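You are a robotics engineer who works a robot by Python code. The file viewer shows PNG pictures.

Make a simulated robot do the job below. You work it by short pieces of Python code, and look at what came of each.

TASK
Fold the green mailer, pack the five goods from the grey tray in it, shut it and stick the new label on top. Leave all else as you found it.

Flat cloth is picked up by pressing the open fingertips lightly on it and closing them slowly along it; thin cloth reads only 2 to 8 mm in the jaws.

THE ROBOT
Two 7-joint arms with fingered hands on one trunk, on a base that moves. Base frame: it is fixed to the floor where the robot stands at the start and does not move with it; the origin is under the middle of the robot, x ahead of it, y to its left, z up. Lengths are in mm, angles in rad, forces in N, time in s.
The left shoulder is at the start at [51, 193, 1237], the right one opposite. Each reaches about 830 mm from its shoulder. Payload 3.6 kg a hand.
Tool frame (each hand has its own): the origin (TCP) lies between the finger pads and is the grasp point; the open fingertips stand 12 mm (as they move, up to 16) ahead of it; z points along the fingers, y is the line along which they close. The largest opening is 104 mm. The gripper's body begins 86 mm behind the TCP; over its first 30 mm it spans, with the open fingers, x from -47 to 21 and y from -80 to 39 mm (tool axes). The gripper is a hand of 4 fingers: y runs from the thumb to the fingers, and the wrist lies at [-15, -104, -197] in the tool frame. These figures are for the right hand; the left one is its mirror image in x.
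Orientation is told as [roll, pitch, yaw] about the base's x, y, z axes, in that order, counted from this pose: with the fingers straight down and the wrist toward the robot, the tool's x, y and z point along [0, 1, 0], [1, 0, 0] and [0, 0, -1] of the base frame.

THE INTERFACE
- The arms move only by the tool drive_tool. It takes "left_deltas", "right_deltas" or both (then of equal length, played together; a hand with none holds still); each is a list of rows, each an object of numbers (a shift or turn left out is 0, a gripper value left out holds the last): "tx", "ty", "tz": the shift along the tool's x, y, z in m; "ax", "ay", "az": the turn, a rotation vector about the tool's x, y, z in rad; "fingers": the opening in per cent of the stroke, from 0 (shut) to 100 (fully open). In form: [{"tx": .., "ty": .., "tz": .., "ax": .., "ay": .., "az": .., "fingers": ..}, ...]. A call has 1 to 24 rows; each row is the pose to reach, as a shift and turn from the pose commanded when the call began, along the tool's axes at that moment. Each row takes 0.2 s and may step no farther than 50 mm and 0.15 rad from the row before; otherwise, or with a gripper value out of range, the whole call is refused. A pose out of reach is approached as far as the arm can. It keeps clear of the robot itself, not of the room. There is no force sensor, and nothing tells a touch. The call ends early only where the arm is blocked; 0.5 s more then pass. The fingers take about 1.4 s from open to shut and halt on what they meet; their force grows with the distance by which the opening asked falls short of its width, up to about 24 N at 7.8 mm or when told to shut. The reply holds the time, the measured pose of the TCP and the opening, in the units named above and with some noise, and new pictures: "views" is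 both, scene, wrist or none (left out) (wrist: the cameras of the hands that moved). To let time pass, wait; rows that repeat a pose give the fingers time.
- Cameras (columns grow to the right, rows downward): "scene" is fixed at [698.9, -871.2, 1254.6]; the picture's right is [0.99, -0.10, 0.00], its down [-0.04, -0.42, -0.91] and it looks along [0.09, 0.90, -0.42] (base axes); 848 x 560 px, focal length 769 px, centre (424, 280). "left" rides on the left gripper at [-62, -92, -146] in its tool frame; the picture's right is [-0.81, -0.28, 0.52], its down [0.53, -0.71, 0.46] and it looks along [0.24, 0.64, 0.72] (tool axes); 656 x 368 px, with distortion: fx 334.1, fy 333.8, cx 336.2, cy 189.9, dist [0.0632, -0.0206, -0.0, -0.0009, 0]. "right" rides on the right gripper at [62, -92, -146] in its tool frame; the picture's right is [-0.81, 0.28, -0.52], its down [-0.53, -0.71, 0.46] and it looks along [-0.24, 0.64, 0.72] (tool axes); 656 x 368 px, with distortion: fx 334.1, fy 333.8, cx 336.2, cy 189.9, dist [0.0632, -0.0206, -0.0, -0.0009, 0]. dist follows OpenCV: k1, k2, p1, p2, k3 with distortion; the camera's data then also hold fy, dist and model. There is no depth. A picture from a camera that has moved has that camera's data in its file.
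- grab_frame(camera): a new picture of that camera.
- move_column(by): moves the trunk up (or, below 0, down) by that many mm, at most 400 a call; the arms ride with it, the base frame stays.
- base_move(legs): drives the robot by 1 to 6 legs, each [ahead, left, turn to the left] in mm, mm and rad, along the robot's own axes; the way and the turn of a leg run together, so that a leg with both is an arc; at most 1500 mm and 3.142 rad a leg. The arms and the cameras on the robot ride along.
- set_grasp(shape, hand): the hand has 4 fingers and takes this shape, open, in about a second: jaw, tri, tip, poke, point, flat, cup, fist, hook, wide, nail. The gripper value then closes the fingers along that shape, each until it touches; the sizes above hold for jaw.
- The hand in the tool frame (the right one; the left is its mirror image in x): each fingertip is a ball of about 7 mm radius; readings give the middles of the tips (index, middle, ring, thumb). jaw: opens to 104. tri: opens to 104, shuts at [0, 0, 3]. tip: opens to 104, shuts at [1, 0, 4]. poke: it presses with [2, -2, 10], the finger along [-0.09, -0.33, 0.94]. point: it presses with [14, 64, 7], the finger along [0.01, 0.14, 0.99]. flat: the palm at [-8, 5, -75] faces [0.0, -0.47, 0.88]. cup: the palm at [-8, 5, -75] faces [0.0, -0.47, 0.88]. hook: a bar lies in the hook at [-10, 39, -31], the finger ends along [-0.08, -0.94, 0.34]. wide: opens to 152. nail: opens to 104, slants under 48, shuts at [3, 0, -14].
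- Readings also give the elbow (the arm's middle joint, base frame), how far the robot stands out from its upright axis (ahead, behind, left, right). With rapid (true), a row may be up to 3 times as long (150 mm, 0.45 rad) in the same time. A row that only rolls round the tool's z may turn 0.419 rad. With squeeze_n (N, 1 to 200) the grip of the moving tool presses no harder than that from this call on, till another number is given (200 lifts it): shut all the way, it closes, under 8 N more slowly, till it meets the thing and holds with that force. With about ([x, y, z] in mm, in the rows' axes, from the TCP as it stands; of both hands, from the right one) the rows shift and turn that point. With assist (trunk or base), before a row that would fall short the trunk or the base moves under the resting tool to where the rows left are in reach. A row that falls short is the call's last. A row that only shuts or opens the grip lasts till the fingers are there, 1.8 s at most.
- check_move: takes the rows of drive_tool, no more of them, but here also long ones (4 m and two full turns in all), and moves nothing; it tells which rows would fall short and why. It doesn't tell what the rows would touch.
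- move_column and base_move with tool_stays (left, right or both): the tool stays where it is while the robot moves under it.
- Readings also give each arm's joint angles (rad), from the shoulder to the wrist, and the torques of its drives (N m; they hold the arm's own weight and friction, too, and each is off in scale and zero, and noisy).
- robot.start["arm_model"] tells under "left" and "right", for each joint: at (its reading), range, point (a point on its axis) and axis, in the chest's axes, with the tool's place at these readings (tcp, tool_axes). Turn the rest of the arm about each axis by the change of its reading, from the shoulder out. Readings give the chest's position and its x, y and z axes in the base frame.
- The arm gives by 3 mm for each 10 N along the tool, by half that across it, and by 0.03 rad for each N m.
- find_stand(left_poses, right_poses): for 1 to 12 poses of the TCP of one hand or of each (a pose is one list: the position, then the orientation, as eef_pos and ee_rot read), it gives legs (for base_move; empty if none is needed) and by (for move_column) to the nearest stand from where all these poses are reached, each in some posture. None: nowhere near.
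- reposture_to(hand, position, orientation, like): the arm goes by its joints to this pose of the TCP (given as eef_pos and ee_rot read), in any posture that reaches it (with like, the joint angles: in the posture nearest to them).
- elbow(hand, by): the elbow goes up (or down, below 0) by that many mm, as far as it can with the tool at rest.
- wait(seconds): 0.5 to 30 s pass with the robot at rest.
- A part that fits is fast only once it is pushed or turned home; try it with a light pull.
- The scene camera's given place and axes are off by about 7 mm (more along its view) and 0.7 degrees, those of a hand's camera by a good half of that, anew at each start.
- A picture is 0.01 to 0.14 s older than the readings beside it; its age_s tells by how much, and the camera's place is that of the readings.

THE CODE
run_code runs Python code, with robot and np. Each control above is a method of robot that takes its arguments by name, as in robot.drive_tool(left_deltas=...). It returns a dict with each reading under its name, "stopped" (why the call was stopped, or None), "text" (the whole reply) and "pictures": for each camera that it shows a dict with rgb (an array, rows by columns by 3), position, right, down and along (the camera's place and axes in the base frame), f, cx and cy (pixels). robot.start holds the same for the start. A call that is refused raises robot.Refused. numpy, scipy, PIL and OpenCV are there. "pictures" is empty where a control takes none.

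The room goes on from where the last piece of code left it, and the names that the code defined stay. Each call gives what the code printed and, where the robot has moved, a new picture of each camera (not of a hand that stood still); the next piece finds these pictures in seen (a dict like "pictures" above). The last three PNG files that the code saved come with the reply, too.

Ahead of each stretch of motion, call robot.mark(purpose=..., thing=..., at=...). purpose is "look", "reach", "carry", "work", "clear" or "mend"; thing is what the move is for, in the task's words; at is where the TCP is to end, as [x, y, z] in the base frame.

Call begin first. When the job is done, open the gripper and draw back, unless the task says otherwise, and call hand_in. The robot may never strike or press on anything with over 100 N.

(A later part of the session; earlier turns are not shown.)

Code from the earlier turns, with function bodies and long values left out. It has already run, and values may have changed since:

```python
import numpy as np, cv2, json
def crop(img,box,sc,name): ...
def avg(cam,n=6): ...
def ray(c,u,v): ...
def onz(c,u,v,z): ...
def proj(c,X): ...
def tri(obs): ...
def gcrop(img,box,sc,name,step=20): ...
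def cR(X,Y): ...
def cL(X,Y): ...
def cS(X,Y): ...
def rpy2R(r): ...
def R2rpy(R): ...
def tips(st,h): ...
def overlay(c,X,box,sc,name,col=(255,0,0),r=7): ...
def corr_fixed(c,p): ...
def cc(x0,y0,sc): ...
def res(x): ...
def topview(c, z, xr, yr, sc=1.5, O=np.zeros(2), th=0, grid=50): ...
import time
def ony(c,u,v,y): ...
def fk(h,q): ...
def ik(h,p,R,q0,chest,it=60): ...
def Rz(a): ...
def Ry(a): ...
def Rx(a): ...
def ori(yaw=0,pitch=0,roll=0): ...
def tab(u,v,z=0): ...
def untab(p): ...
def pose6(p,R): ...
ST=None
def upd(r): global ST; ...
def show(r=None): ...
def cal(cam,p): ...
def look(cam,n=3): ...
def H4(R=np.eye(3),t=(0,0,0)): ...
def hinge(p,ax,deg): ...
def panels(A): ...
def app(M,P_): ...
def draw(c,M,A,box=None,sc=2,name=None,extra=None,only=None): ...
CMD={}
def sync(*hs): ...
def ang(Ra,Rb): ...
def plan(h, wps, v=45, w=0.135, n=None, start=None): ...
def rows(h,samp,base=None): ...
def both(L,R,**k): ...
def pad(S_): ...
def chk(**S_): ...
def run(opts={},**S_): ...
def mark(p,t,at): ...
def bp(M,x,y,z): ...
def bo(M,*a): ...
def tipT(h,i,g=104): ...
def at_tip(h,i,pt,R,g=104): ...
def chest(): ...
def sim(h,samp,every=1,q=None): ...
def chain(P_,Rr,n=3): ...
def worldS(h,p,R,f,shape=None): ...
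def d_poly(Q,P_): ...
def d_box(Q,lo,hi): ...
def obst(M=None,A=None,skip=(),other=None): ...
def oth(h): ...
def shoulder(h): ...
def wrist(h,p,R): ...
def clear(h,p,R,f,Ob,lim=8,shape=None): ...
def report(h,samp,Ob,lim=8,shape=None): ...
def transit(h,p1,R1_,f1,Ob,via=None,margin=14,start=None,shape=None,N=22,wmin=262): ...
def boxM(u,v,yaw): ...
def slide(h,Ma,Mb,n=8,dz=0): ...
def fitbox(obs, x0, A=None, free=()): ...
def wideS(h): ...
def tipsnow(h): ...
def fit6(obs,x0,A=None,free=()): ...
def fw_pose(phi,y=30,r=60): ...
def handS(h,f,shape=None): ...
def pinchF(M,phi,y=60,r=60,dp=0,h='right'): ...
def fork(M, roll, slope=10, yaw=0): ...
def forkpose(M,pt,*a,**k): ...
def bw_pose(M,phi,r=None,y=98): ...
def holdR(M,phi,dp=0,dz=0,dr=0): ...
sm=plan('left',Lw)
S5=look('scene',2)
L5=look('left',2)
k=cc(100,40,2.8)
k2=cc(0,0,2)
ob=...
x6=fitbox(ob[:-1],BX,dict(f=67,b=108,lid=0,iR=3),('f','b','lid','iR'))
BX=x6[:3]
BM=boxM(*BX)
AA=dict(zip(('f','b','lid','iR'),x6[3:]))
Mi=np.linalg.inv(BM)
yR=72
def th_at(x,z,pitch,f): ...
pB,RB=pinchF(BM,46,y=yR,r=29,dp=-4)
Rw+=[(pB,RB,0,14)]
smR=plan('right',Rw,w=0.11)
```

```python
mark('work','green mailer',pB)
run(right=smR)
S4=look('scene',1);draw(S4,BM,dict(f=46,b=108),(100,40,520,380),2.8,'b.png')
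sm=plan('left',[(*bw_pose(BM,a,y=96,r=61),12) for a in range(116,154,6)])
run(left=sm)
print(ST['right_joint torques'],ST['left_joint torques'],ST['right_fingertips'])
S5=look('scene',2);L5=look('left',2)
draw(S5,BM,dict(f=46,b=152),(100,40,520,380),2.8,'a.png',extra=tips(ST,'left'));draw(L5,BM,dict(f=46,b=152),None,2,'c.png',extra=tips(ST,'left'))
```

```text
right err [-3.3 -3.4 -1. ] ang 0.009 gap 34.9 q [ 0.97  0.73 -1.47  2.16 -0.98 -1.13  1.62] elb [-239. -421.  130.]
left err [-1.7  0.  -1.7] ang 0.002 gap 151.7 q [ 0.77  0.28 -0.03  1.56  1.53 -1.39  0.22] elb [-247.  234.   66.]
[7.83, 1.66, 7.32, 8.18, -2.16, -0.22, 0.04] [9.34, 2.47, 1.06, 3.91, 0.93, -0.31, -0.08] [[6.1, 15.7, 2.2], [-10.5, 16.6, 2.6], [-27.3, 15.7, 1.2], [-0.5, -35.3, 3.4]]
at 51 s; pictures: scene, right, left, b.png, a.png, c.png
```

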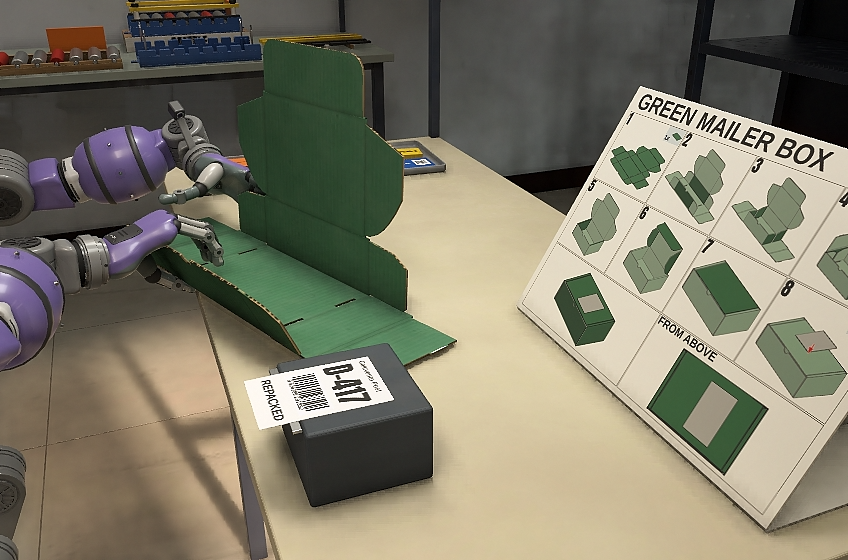

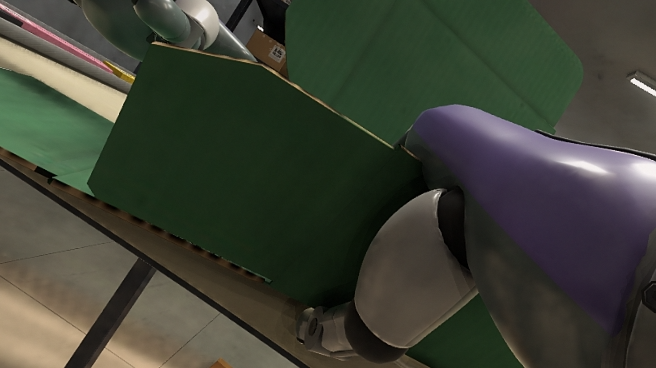

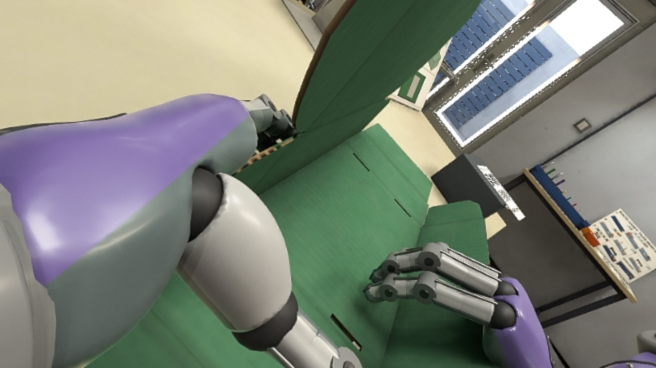

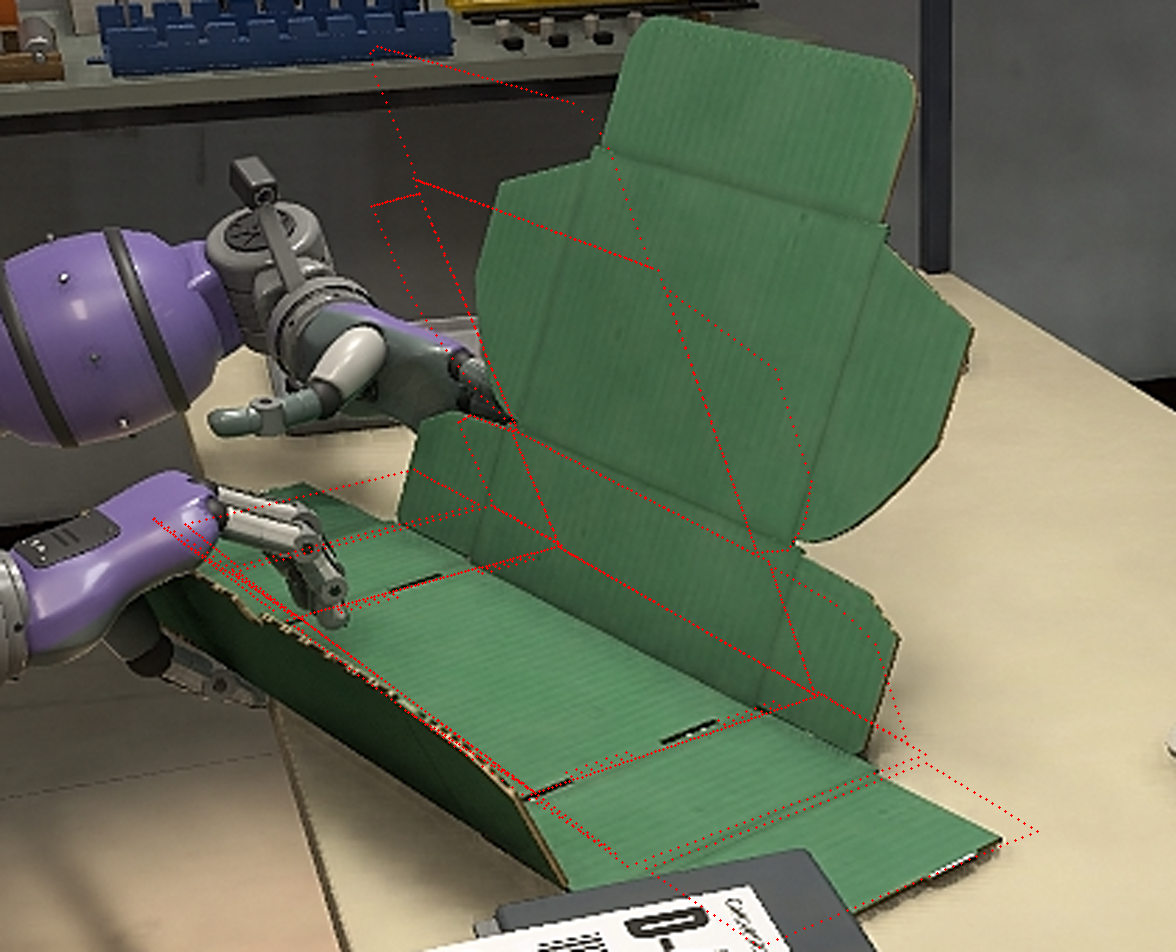

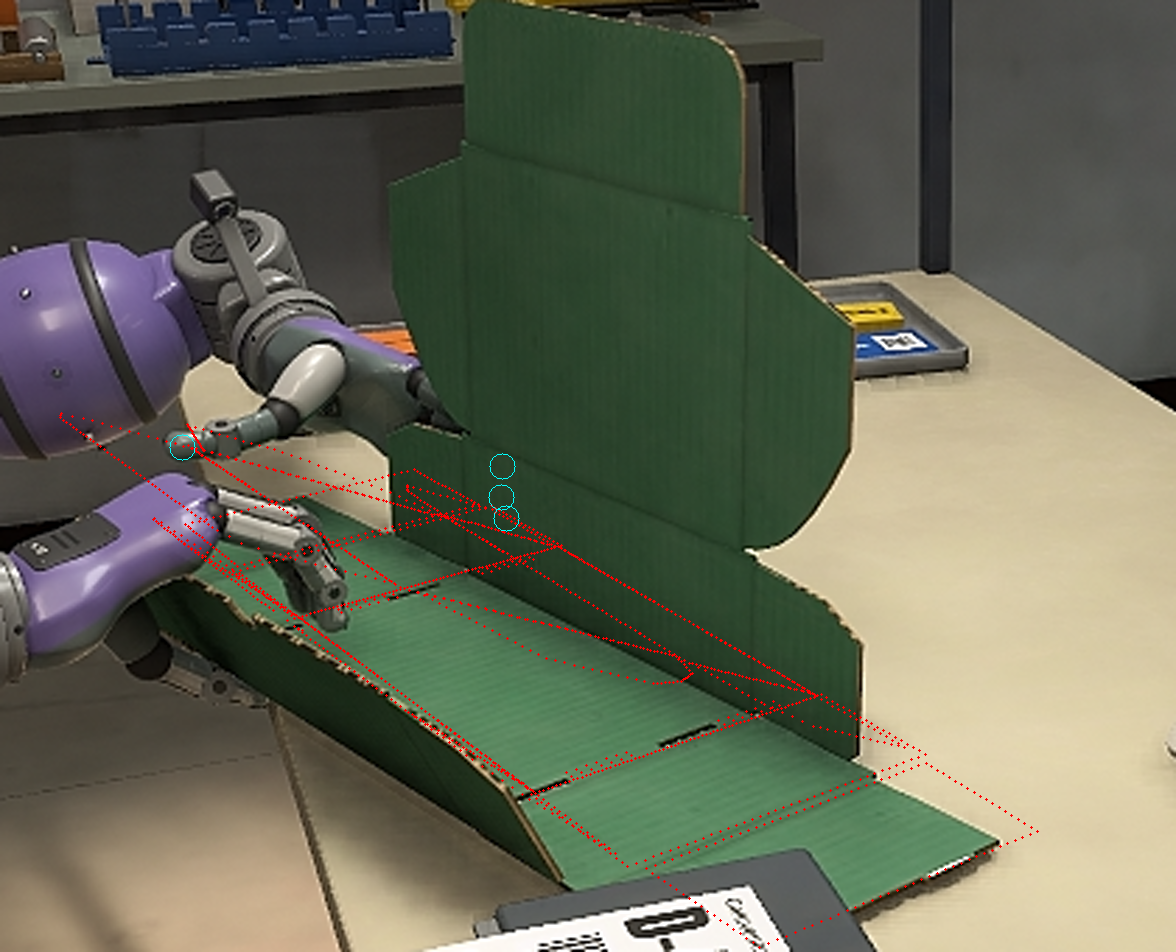

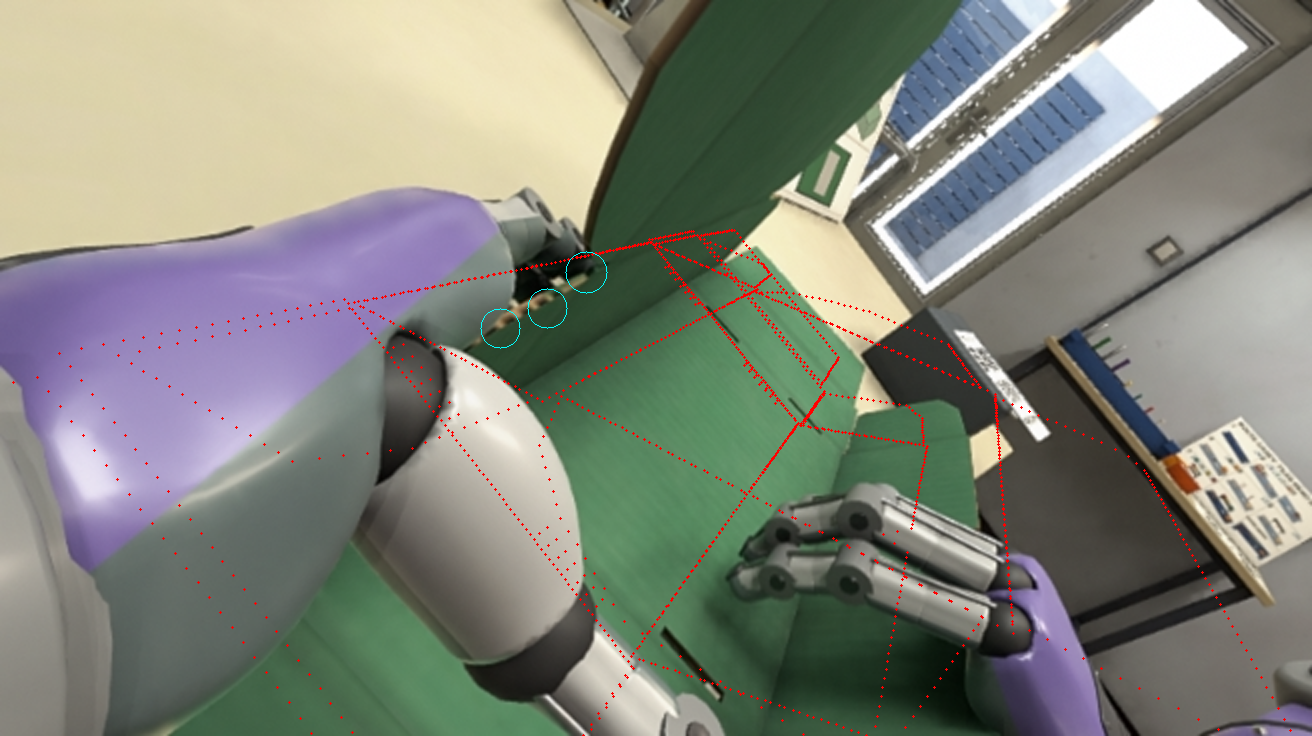

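```python
k=cc(100,40,2.8);k2=cc(0,0,2);R5=look('right',2)
ob=[(S5,k(748,218),'lid',1),(S5,k(852,323),'dR',4),(S5,k(389,186),'dL',4),(S5,k(744,549),'dR',0),(S5,k(860,642),'bR',2),(S5,k(856,756),'bR',1),(S5,k(998,844),'iR',2),(S5,k(514,796),'fR',2),(S5,k(688,735),None,(40.5,-114,1)),(S5,k(543,789),None,(-40.5,-114,1)),(S5,k(413,592),None,(40.5,114,1)),(S5,k(300,497),'iL',2),(L5,k2(692,663),None,(-40.5,114,1)),(R5,(152,42),'fL',2),(R5,(392,147),'f',2)]
x6,M6=fit6(ob,BX,dict(f=60,b=91,lid=0,iR=3),('f','b','lid'))
x6=fitbox(ob,BX,dict(f=60,b=91,lid=0,iR=3),('f','b','lid'))
BXo=BX;BMo=BM;BX=x6[:3];BM=boxM(*BX);AA=dict(zip(('f','b','lid'),x6[3:]));Mi=np.linalg.inv(BM)
print('L',app(Mi,tips(ST,'left')).round().tolist(),'R',app(Mi,tips(ST,'right')).round().tolist(),[untab(t).round().tolist() for t in tips(ST,'right')])
draw(R5,BM,AA,None,2,'a.png',extra=tips(ST,'right'))
```

```text
[ 9.120e+01 -1.247e+02  2.200e+01  9.000e-01 -7.000e-01 -1.000e-01
  6.420e+01  8.780e+01 -2.300e+00] res [-0.3  2.1  1.2  0.6 -0.4 -1.  -0.7 -0.8  0.3 -0.5  1.4  1.1  1.4 -2.9
 -1.3  0.6  0.8 -0.5 -0.2  2.2  1.8 -0.6  2.9 -0.6 -1.6  3.7 -0.5  1.3
  1.8 -2.2]
[  91.7 -124.    22.3   63.1   88.5   -2.1] res [-0.   3.5  1.6  2.  -0.6  0.  -0.3  0.2  0.8  0.5  1.8  2.   1.9 -2.1
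 -0.5  0.5  1.3  0.1  0.4  2.1  1.8  0.   2.6  0.1 -2.2  3.9 -1.1  0.5
  1.9 -2.1]
L [[86.0, 94.0, 64.0], [86.0, 98.0, 46.0], [92.0, 104.0, 31.0], [-29.0, 215.0, 72.0]] R [[-35.0, 89.0, 29.0], [-35.0, 72.0, 30.0], [-39.0, 55.0, 30.0], [-69.0, 85.0, -9.0]] [[26.0, -55.0, 31.0], [32.0, -71.0, 31.0], [35.0, -87.0, 31.0], [-4.0, -72.0, -8.0]]
at 53 s; pictures: a.png
```

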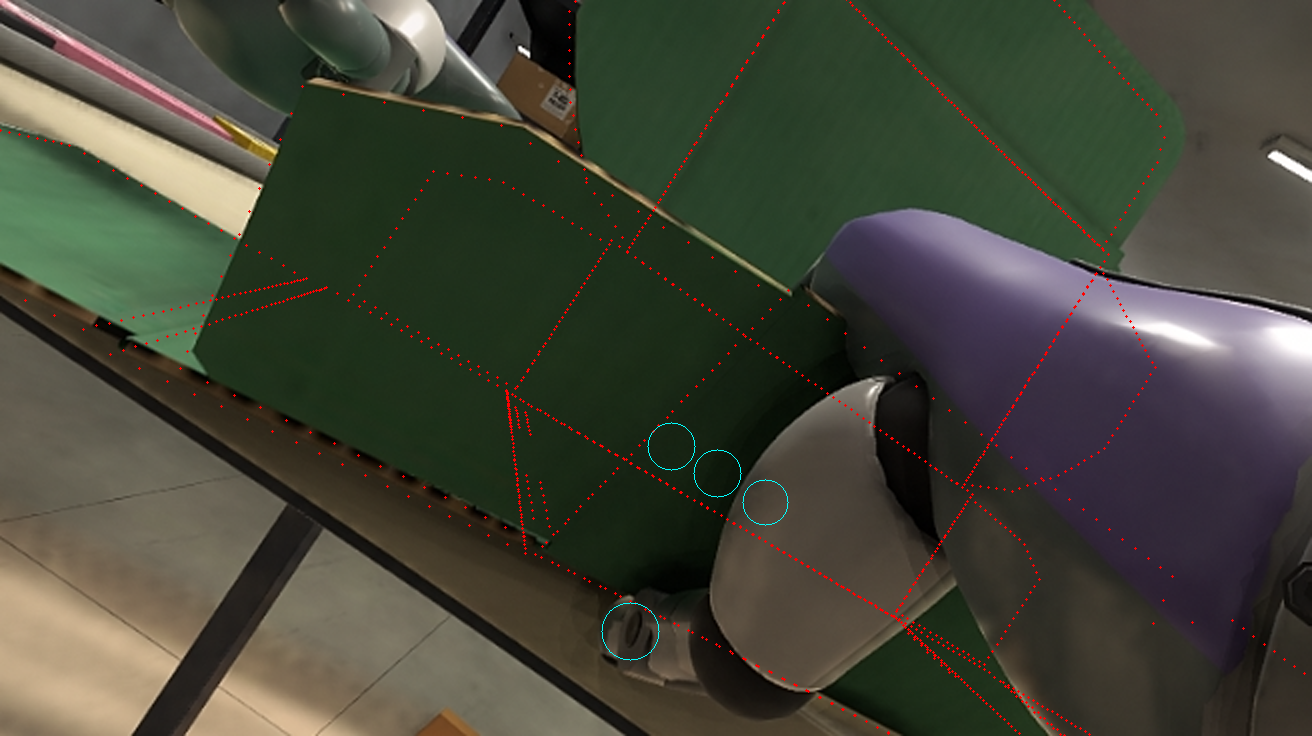

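```python
p,R=CMD['right'];ex=BM[:3,0];ez=np.array([0,0,1.])
pB,RB=pinchF(BM,60,y=74,r=52,dp=-8)
Rw=[(p-ex*6,R,45,6),(p-ex*30+ez*2,R,48,14),(p-ex*48+ez*16,bo(BM,0,-44),45,16),(pB,RB,36,14)]
smR=plan('right',Rw);smL=plan('left',[(*bw_pose(BM,a,y=98,r=58),16) for a in (80,68,57)])
smR=[(p,R,42)]+smR
chk(left=smL,right=smR);report('right',smR,obst(BM,dict(f=66,b=57)))
print(app(Mi,p).round())
```

```text
9 rows: every row is in reach
left fingertips at the last pose, as now bent (base frame): [[625.0, 219.0, 856.0], [617.0, 212.0, 842.0], [609.0, 212.0, 827.0], [482.0, 224.0, 938.0]]
right fingertips at the last pose, as now bent (base frame): [[455.0, 61.0, 845.0], [471.0, 52.0, 848.0], [484.0, 42.0, 850.0], [446.0, 46.0, 827.0]]
   1 [ 19. -62.  22.] W305 table:th_9 -9, base:th_8 -8, f:th_6 -11
   2 [ 17. -63.  22.] W304 table:th_9 1, base:th_9 -1, f:th_5 -11
   3 [ 15. -64.  22.] W303 table:th_9 -4, base:th_9 -7, f:th_6 -10
   4 [ 13. -65.  22.] W302 table:th_9 -3, base:th_8 -8, f:th_7 -9
   5 [  3. -69.  23.] W297 table:th_9 8, base:th_9 -3, f:th_9 -3
   6 [ -8. -73.  24.] W291 
   7 [-19. -78.  32.] W269 
   8 [-27. -84.  40.] W246 
   9 [-31. -94.  46.] W221 
[[-44.  85.  21.]]
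at 56 s; pictures: scene, right
```

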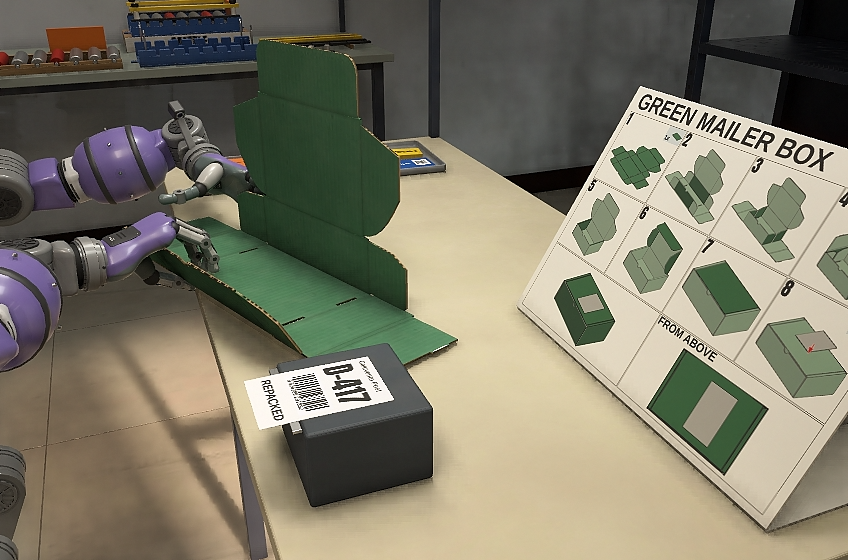

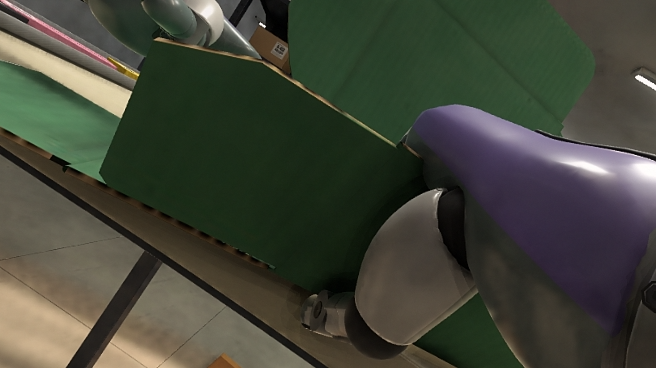

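```python
mark('mend','green mailer',pB)
run(left=smL,right=smR)
S5=look('scene',2);L5=look('left',2);R5=look('right',2)
draw(S5,BM,dict(f=66,b=55),(100,20,520,380),2.8,'a.png',extra=tips(ST,'right'));draw(R5,BM,dict(f=66,b=55),None,2,'b.png',extra=tips(ST,'right'))
```

```text
left err [-0.9 -1.8 -1.4] ang 0.006 gap 151.9 q [ 0.76  0.21  0.04  1.51  1.58 -1.29  0.86] elb [-251.  215.   63.]
right err [-0.2 -1.3  0.1] ang 0.007 gap 36.6 q [ 0.99  0.94 -1.47  2.44 -0.73 -1.1   1.46] elb [-257. -469.  172.]
at 58 s; pictures: scene, right, left, a.png, b.png
```

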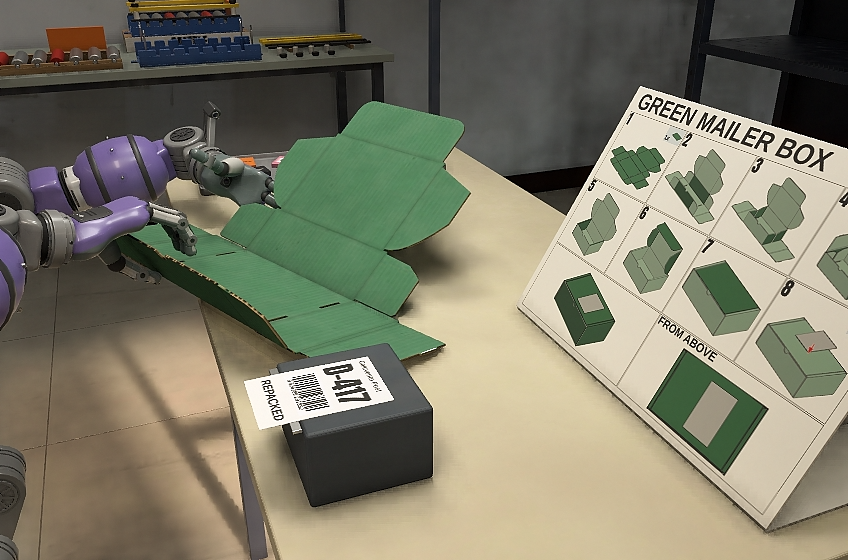

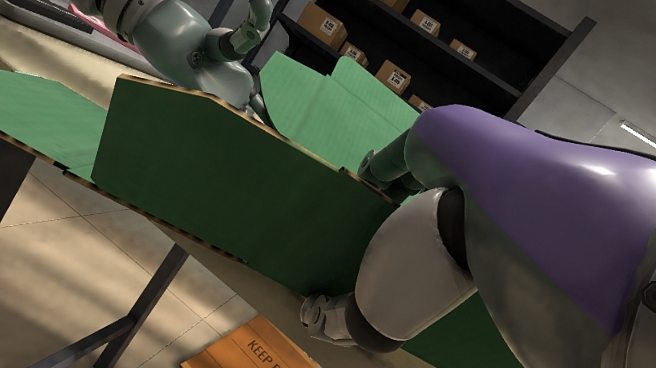

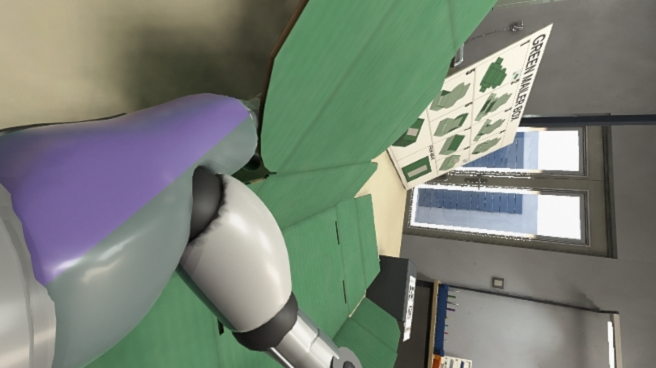

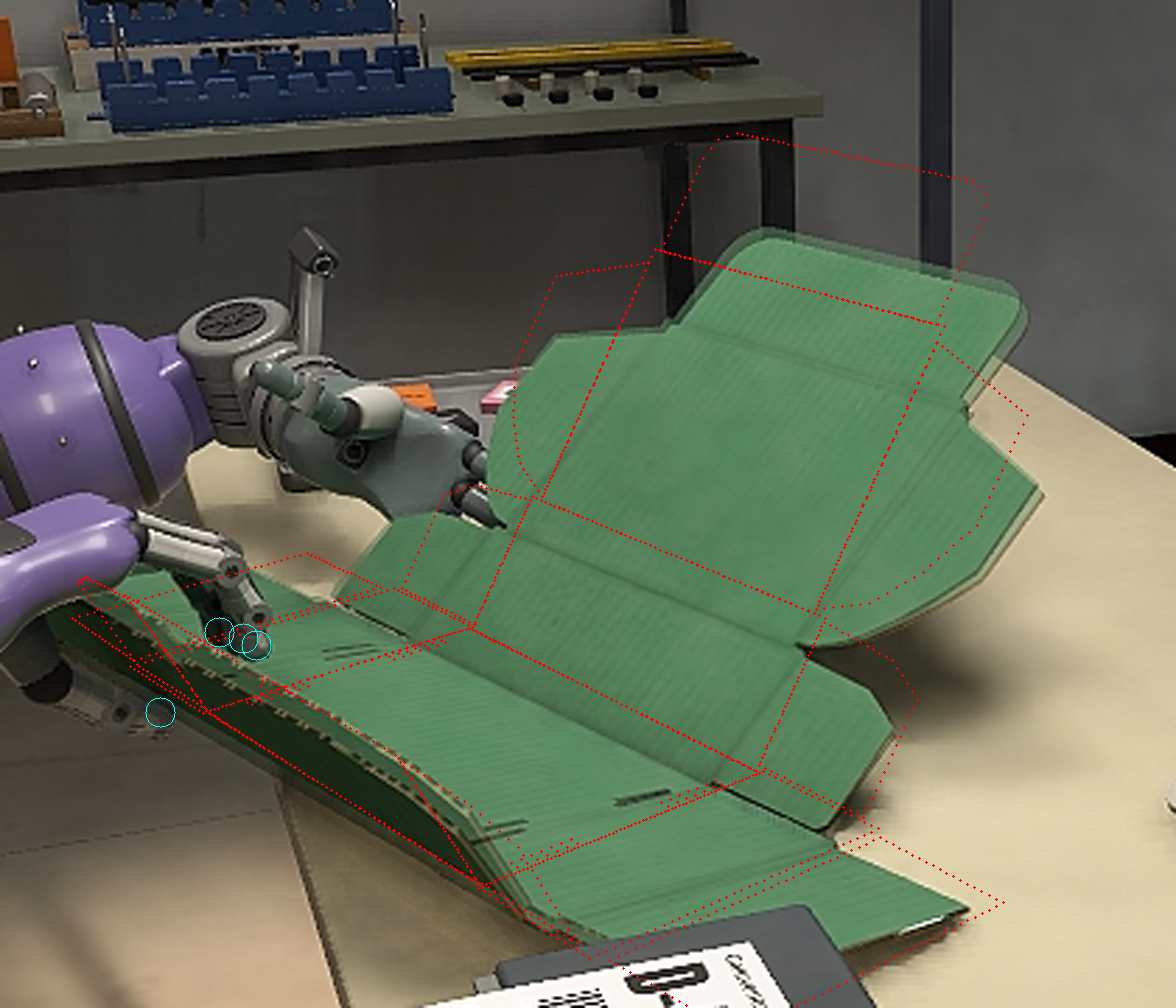

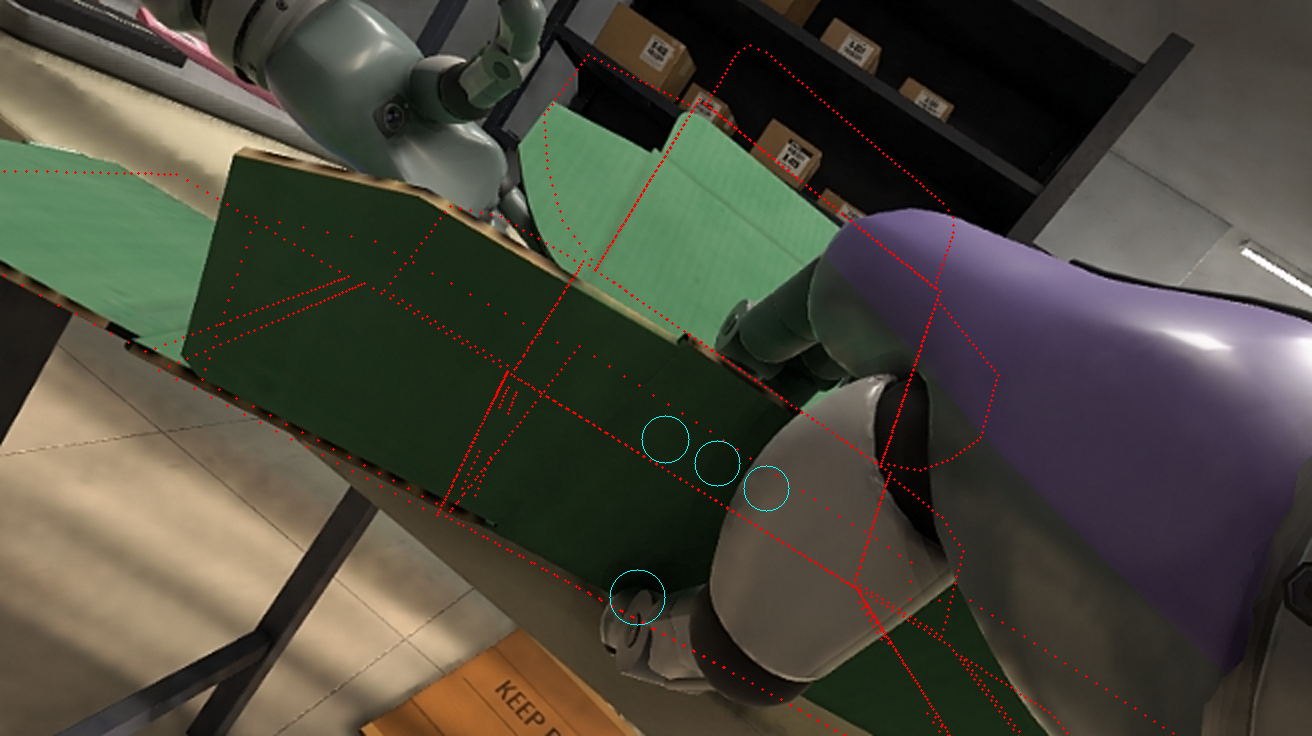

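```python
time.sleep(1.0)
S5=look('scene',2);L5=look('left',2);R5=look('right',2)
draw(S5,None,{},(80,80,500,380),3.2,'a.png',extra=tips(ST,'right'));draw(R5,None,{},None,2,'b.png');draw(L5,None,{},None,2,'c.png')
print(tipsnow('right').round())
```

```text
[[  5.  25.   5.]
 [-12.  25.   4.]
 [-29.  25.   2.]
 [ -2. -29.   4.]]
at 58 s; pictures: scene, a.png, b.png, c.png
```

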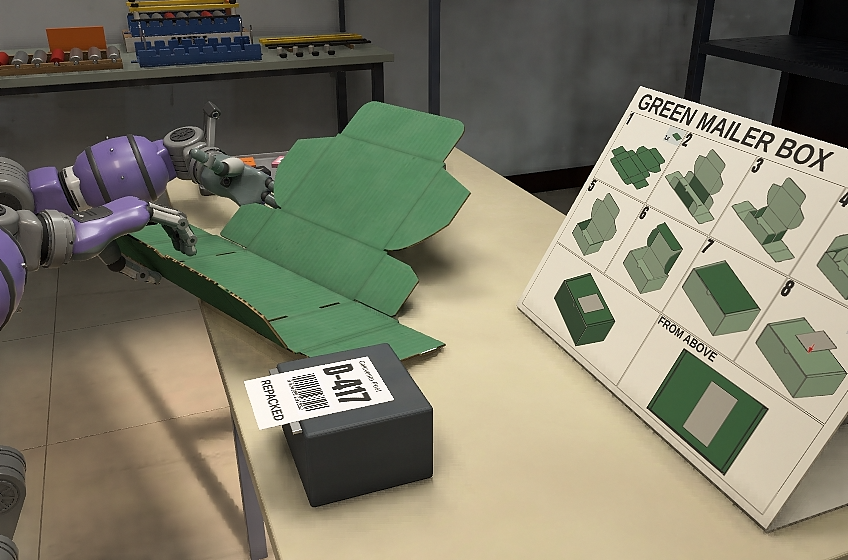

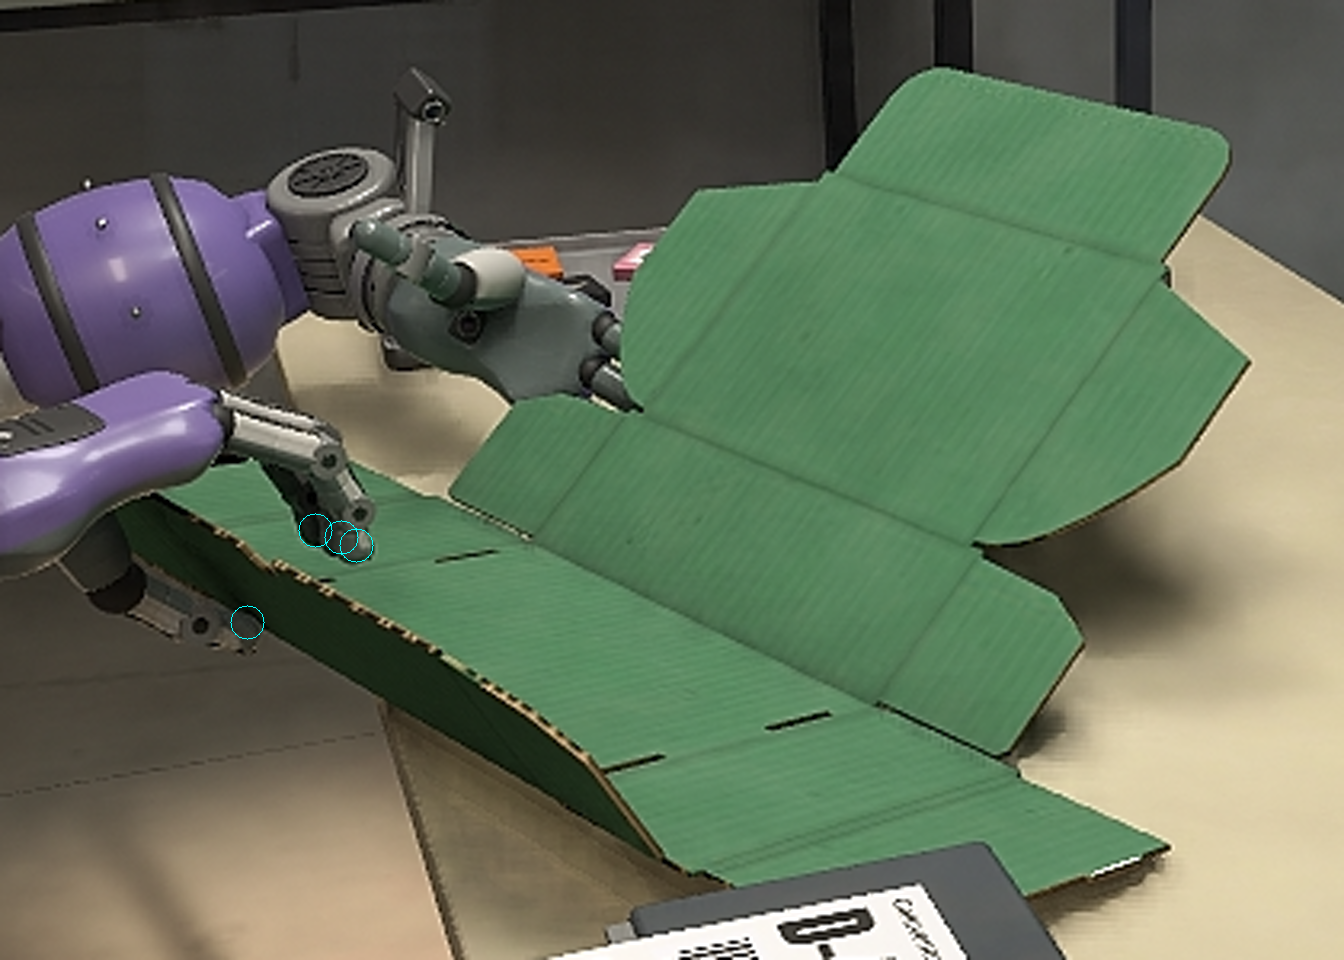

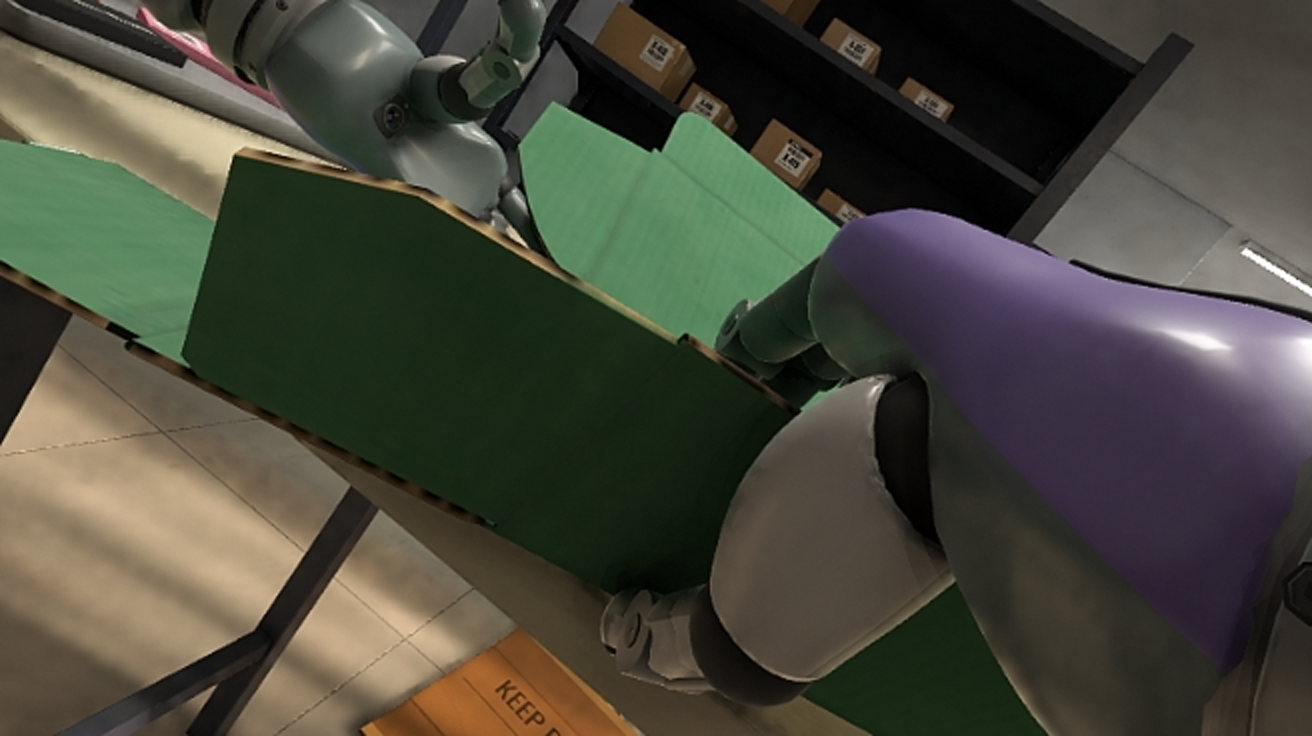

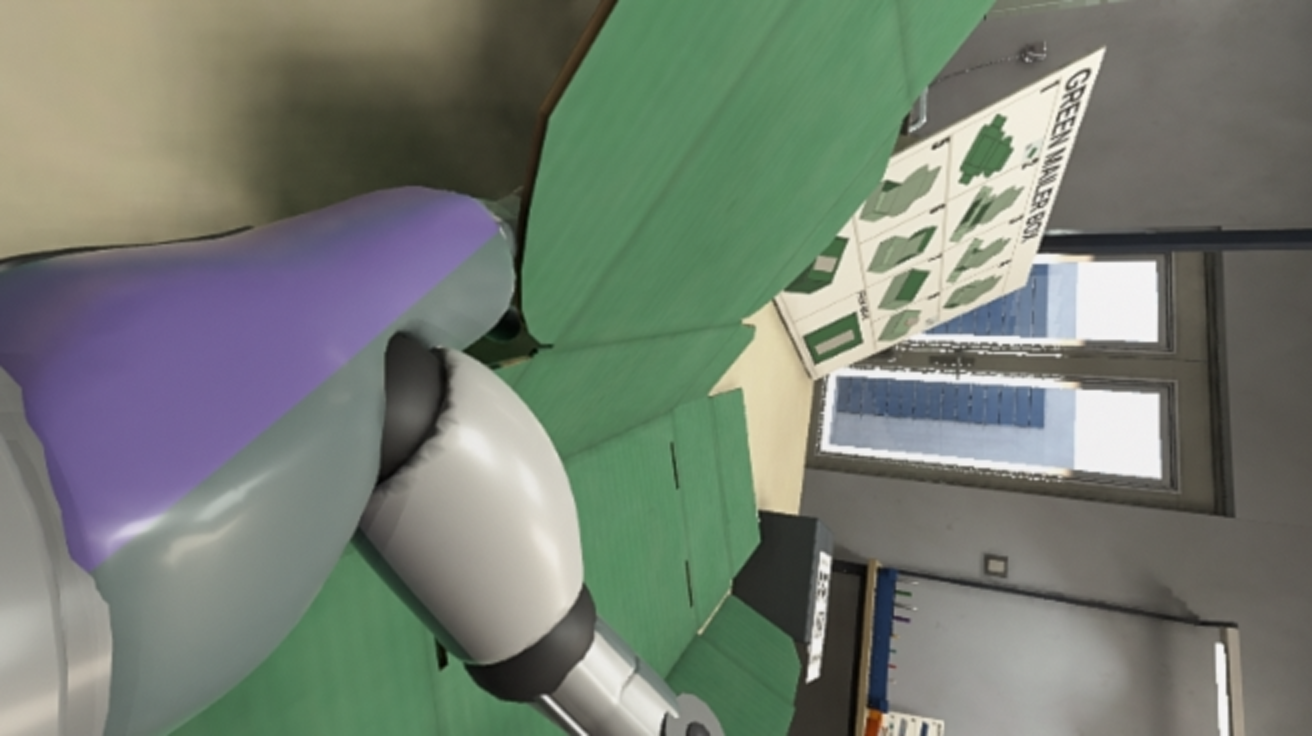

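```python
k=cc(80,80,3.2);k2=cc(0,0,2)
ob=[(S5,k(1162,265),'lid',1),(S5,k(1249,362),'dR',4),(S5,k(697,190),'dL',4),(S5,k(974,544),'dR',0),(S5,k(642,410),'dL',0),(S5,k(1083,642),'bR',2),(S5,k(878,703),None,(78,-119,1)),(S5,k(1169,846),'iR',2),(S5,k(599,767),'fR',2),(S5,k(797,721),None,(40.5,-114,1)),(S5,k(465,556),None,(40.5,114,1)),(S5,k(1018,768),'oR',2),(R5,k2(237,152),'fL',2),(R5,k2(683,338),'f',2),(R5,k2(494,524),None,(-78,118,0)),(R5,k2(128,344),'oL',3)]
x6,M6=fit6(ob,BX,dict(f=66,b=45,lid=0,oR=0,oL=0),('f','b','lid','oR','oL'))
A6=dict(zip(('f','b','lid','oR','oL'),x6[6:]));M6i=np.linalg.inv(M6)
print('L',app(M6i,tips(ST,'left')).round().tolist(),'R',app(M6i,tips(ST,'right')).round().tolist())
pr,Rr=np.array(ST['right_eef_pos']),rpy2R(ST['right_ee_rot'])
print((np.linalg.inv(M6@hinge((-76,0,0),(0,1,0),x6[6]))@H4(Rr,pr)).round(2))
print(clear('left',np.array(ST['left_eef_pos']),rpy2R(ST['left_ee_rot']),100,obst(M6,A6),15))
print([untab(p).round().tolist() for p in app(M6,panels(A6)['iR'])])
```

```text
[  63.7 -139.1   24.9   12.5    8.     0.5   51.9   47.3   -0.3    1.8
   -0.3] res [-0.2  0.7  0.6 -0.9 -0.2 -0.  -0.6 -0.6  1.   0.1  0.9 -0.4  1.3  1.1
  1.3 -0.1 -1.7 -0.9  1.5  0.3  1.8  0.2  1.3  0.5 -0.3 -2.3  0.7  1.1
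 -1.7  1.8  0.1  0.1]
L [[155.0, 93.0, 64.0], [146.0, 94.0, 49.0], [141.0, 99.0, 32.0], [39.0, 192.0, 130.0]] R [[-52.0, 85.0, 37.0], [-51.0, 67.0, 39.0], [-54.0, 51.0, 40.0], [-85.0, 80.0, 5.0]]
[[ 4.000e-02 -1.400e-01  9.900e-01 -9.069e+01]
 [ 1.000e+00 -3.000e-02 -4.000e-02  7.955e+01]
 [ 3.000e-02  9.900e-01  1.400e-01  1.737e+01]
 [ 0.000e+00  0.000e+00  0.000e+00  1.000e+00]]
W470 table:f2_3 14, b:f1_9 9, lid:f0_9 5, bL:palm 4, dL:f0_1 -3
[[84.0, -355.0, 25.0], [215.0, -294.0, 5.0], [246.0, -364.0, 7.0], [118.0, -423.0, 26.0]]
at 58 s; pictures: none, as the robot has not moved
```

```python
bc=untab(bp(M6,76,0,0));yw=x6[2]
BX=np.array([bc[0]-76*np.cos(np.radians(yw)),bc[1]-76*np.sin(np.radians(yw)),yw]);BM=boxM(*BX);Mi=np.linalg.inv(BM);print(BX,app(Mi,tips(ST,'right')).round().tolist())
p,R=CMD['right'];ex=BM[:3,0]
pB,RB=pinchF(BM,53,y=78,r=54,dp=-6);RB=BM[:3,:3]@Rz(4)@BM[:3,:3].T@RB
Rw=[(p-ez*26,R,52,14),(p-ez*26-ex*14,RB,52,14),(pB,RB,40,16)]
sm=plan('right',Rw);chk(right=sm);report('right',sm,obst(BM,dict(f=53,b=47)),12)
```

```text
[  62.98008297 -139.42341348   24.85549045] [[-46.0, 85.0, 57.0], [-44.0, 67.0, 58.0], [-47.0, 50.0, 60.0], [-83.0, 80.0, 30.0]]
6 rows: every row is in reach
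right fingertips at the last pose, as now bent (base frame): [[442.0, 49.0, 858.0], [454.0, 37.0, 858.0], [465.0, 23.0, 860.0], [418.0, 16.0, 822.0]]
   1 [-31. -94.  34.] W233 base:th_9 9, f:th_3 -9
   2 [-31. -94.  22.] W244 base:th_9 7, f:th_1 -5
   3 [-40. -98.  20.] W257 f:th_1 9
   4 [ -50. -104.   26.] W255 
   5 [ -59. -109.   35.] W244 
   6 [ -68. -114.   44.] W233
at 58 s; pictures: scene
```

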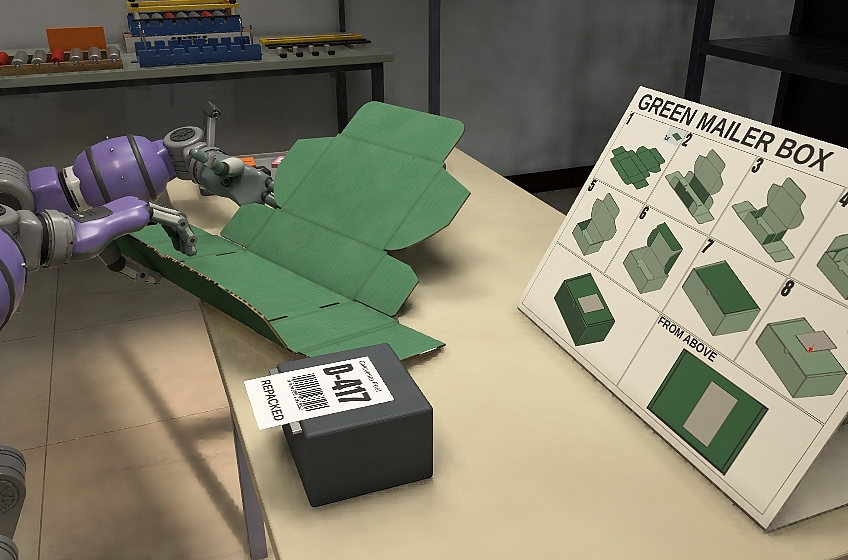

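```python
Rw=[(p-ez*20-ex*5,RB,52,12),(p-ez*24-ex*16,RB,52,14),(pB,RB,40,16)]
mark('mend','green mailer',pB)
run(right=plan('right',Rw))
time.sleep(0.5)
S5=look('scene',2);R5=look('right',2)
draw(S5,BM,dict(f=53,b=47),(80,60,500,380),3,'a.png',extra=tips(ST,'right'));draw(R5,BM,dict(f=53,b=47),None,2,'b.png',extra=tips(ST,'right'))
```

```text
right err [ 0.8 -1.5 -2.1] ang 0.002 gap 40.9 q [ 0.9   1.12 -1.52  2.45 -1.06 -0.93  1.7 ] elb [-292. -505.  200.]
at 60 s; pictures: scene, right, a.png, b.png
```

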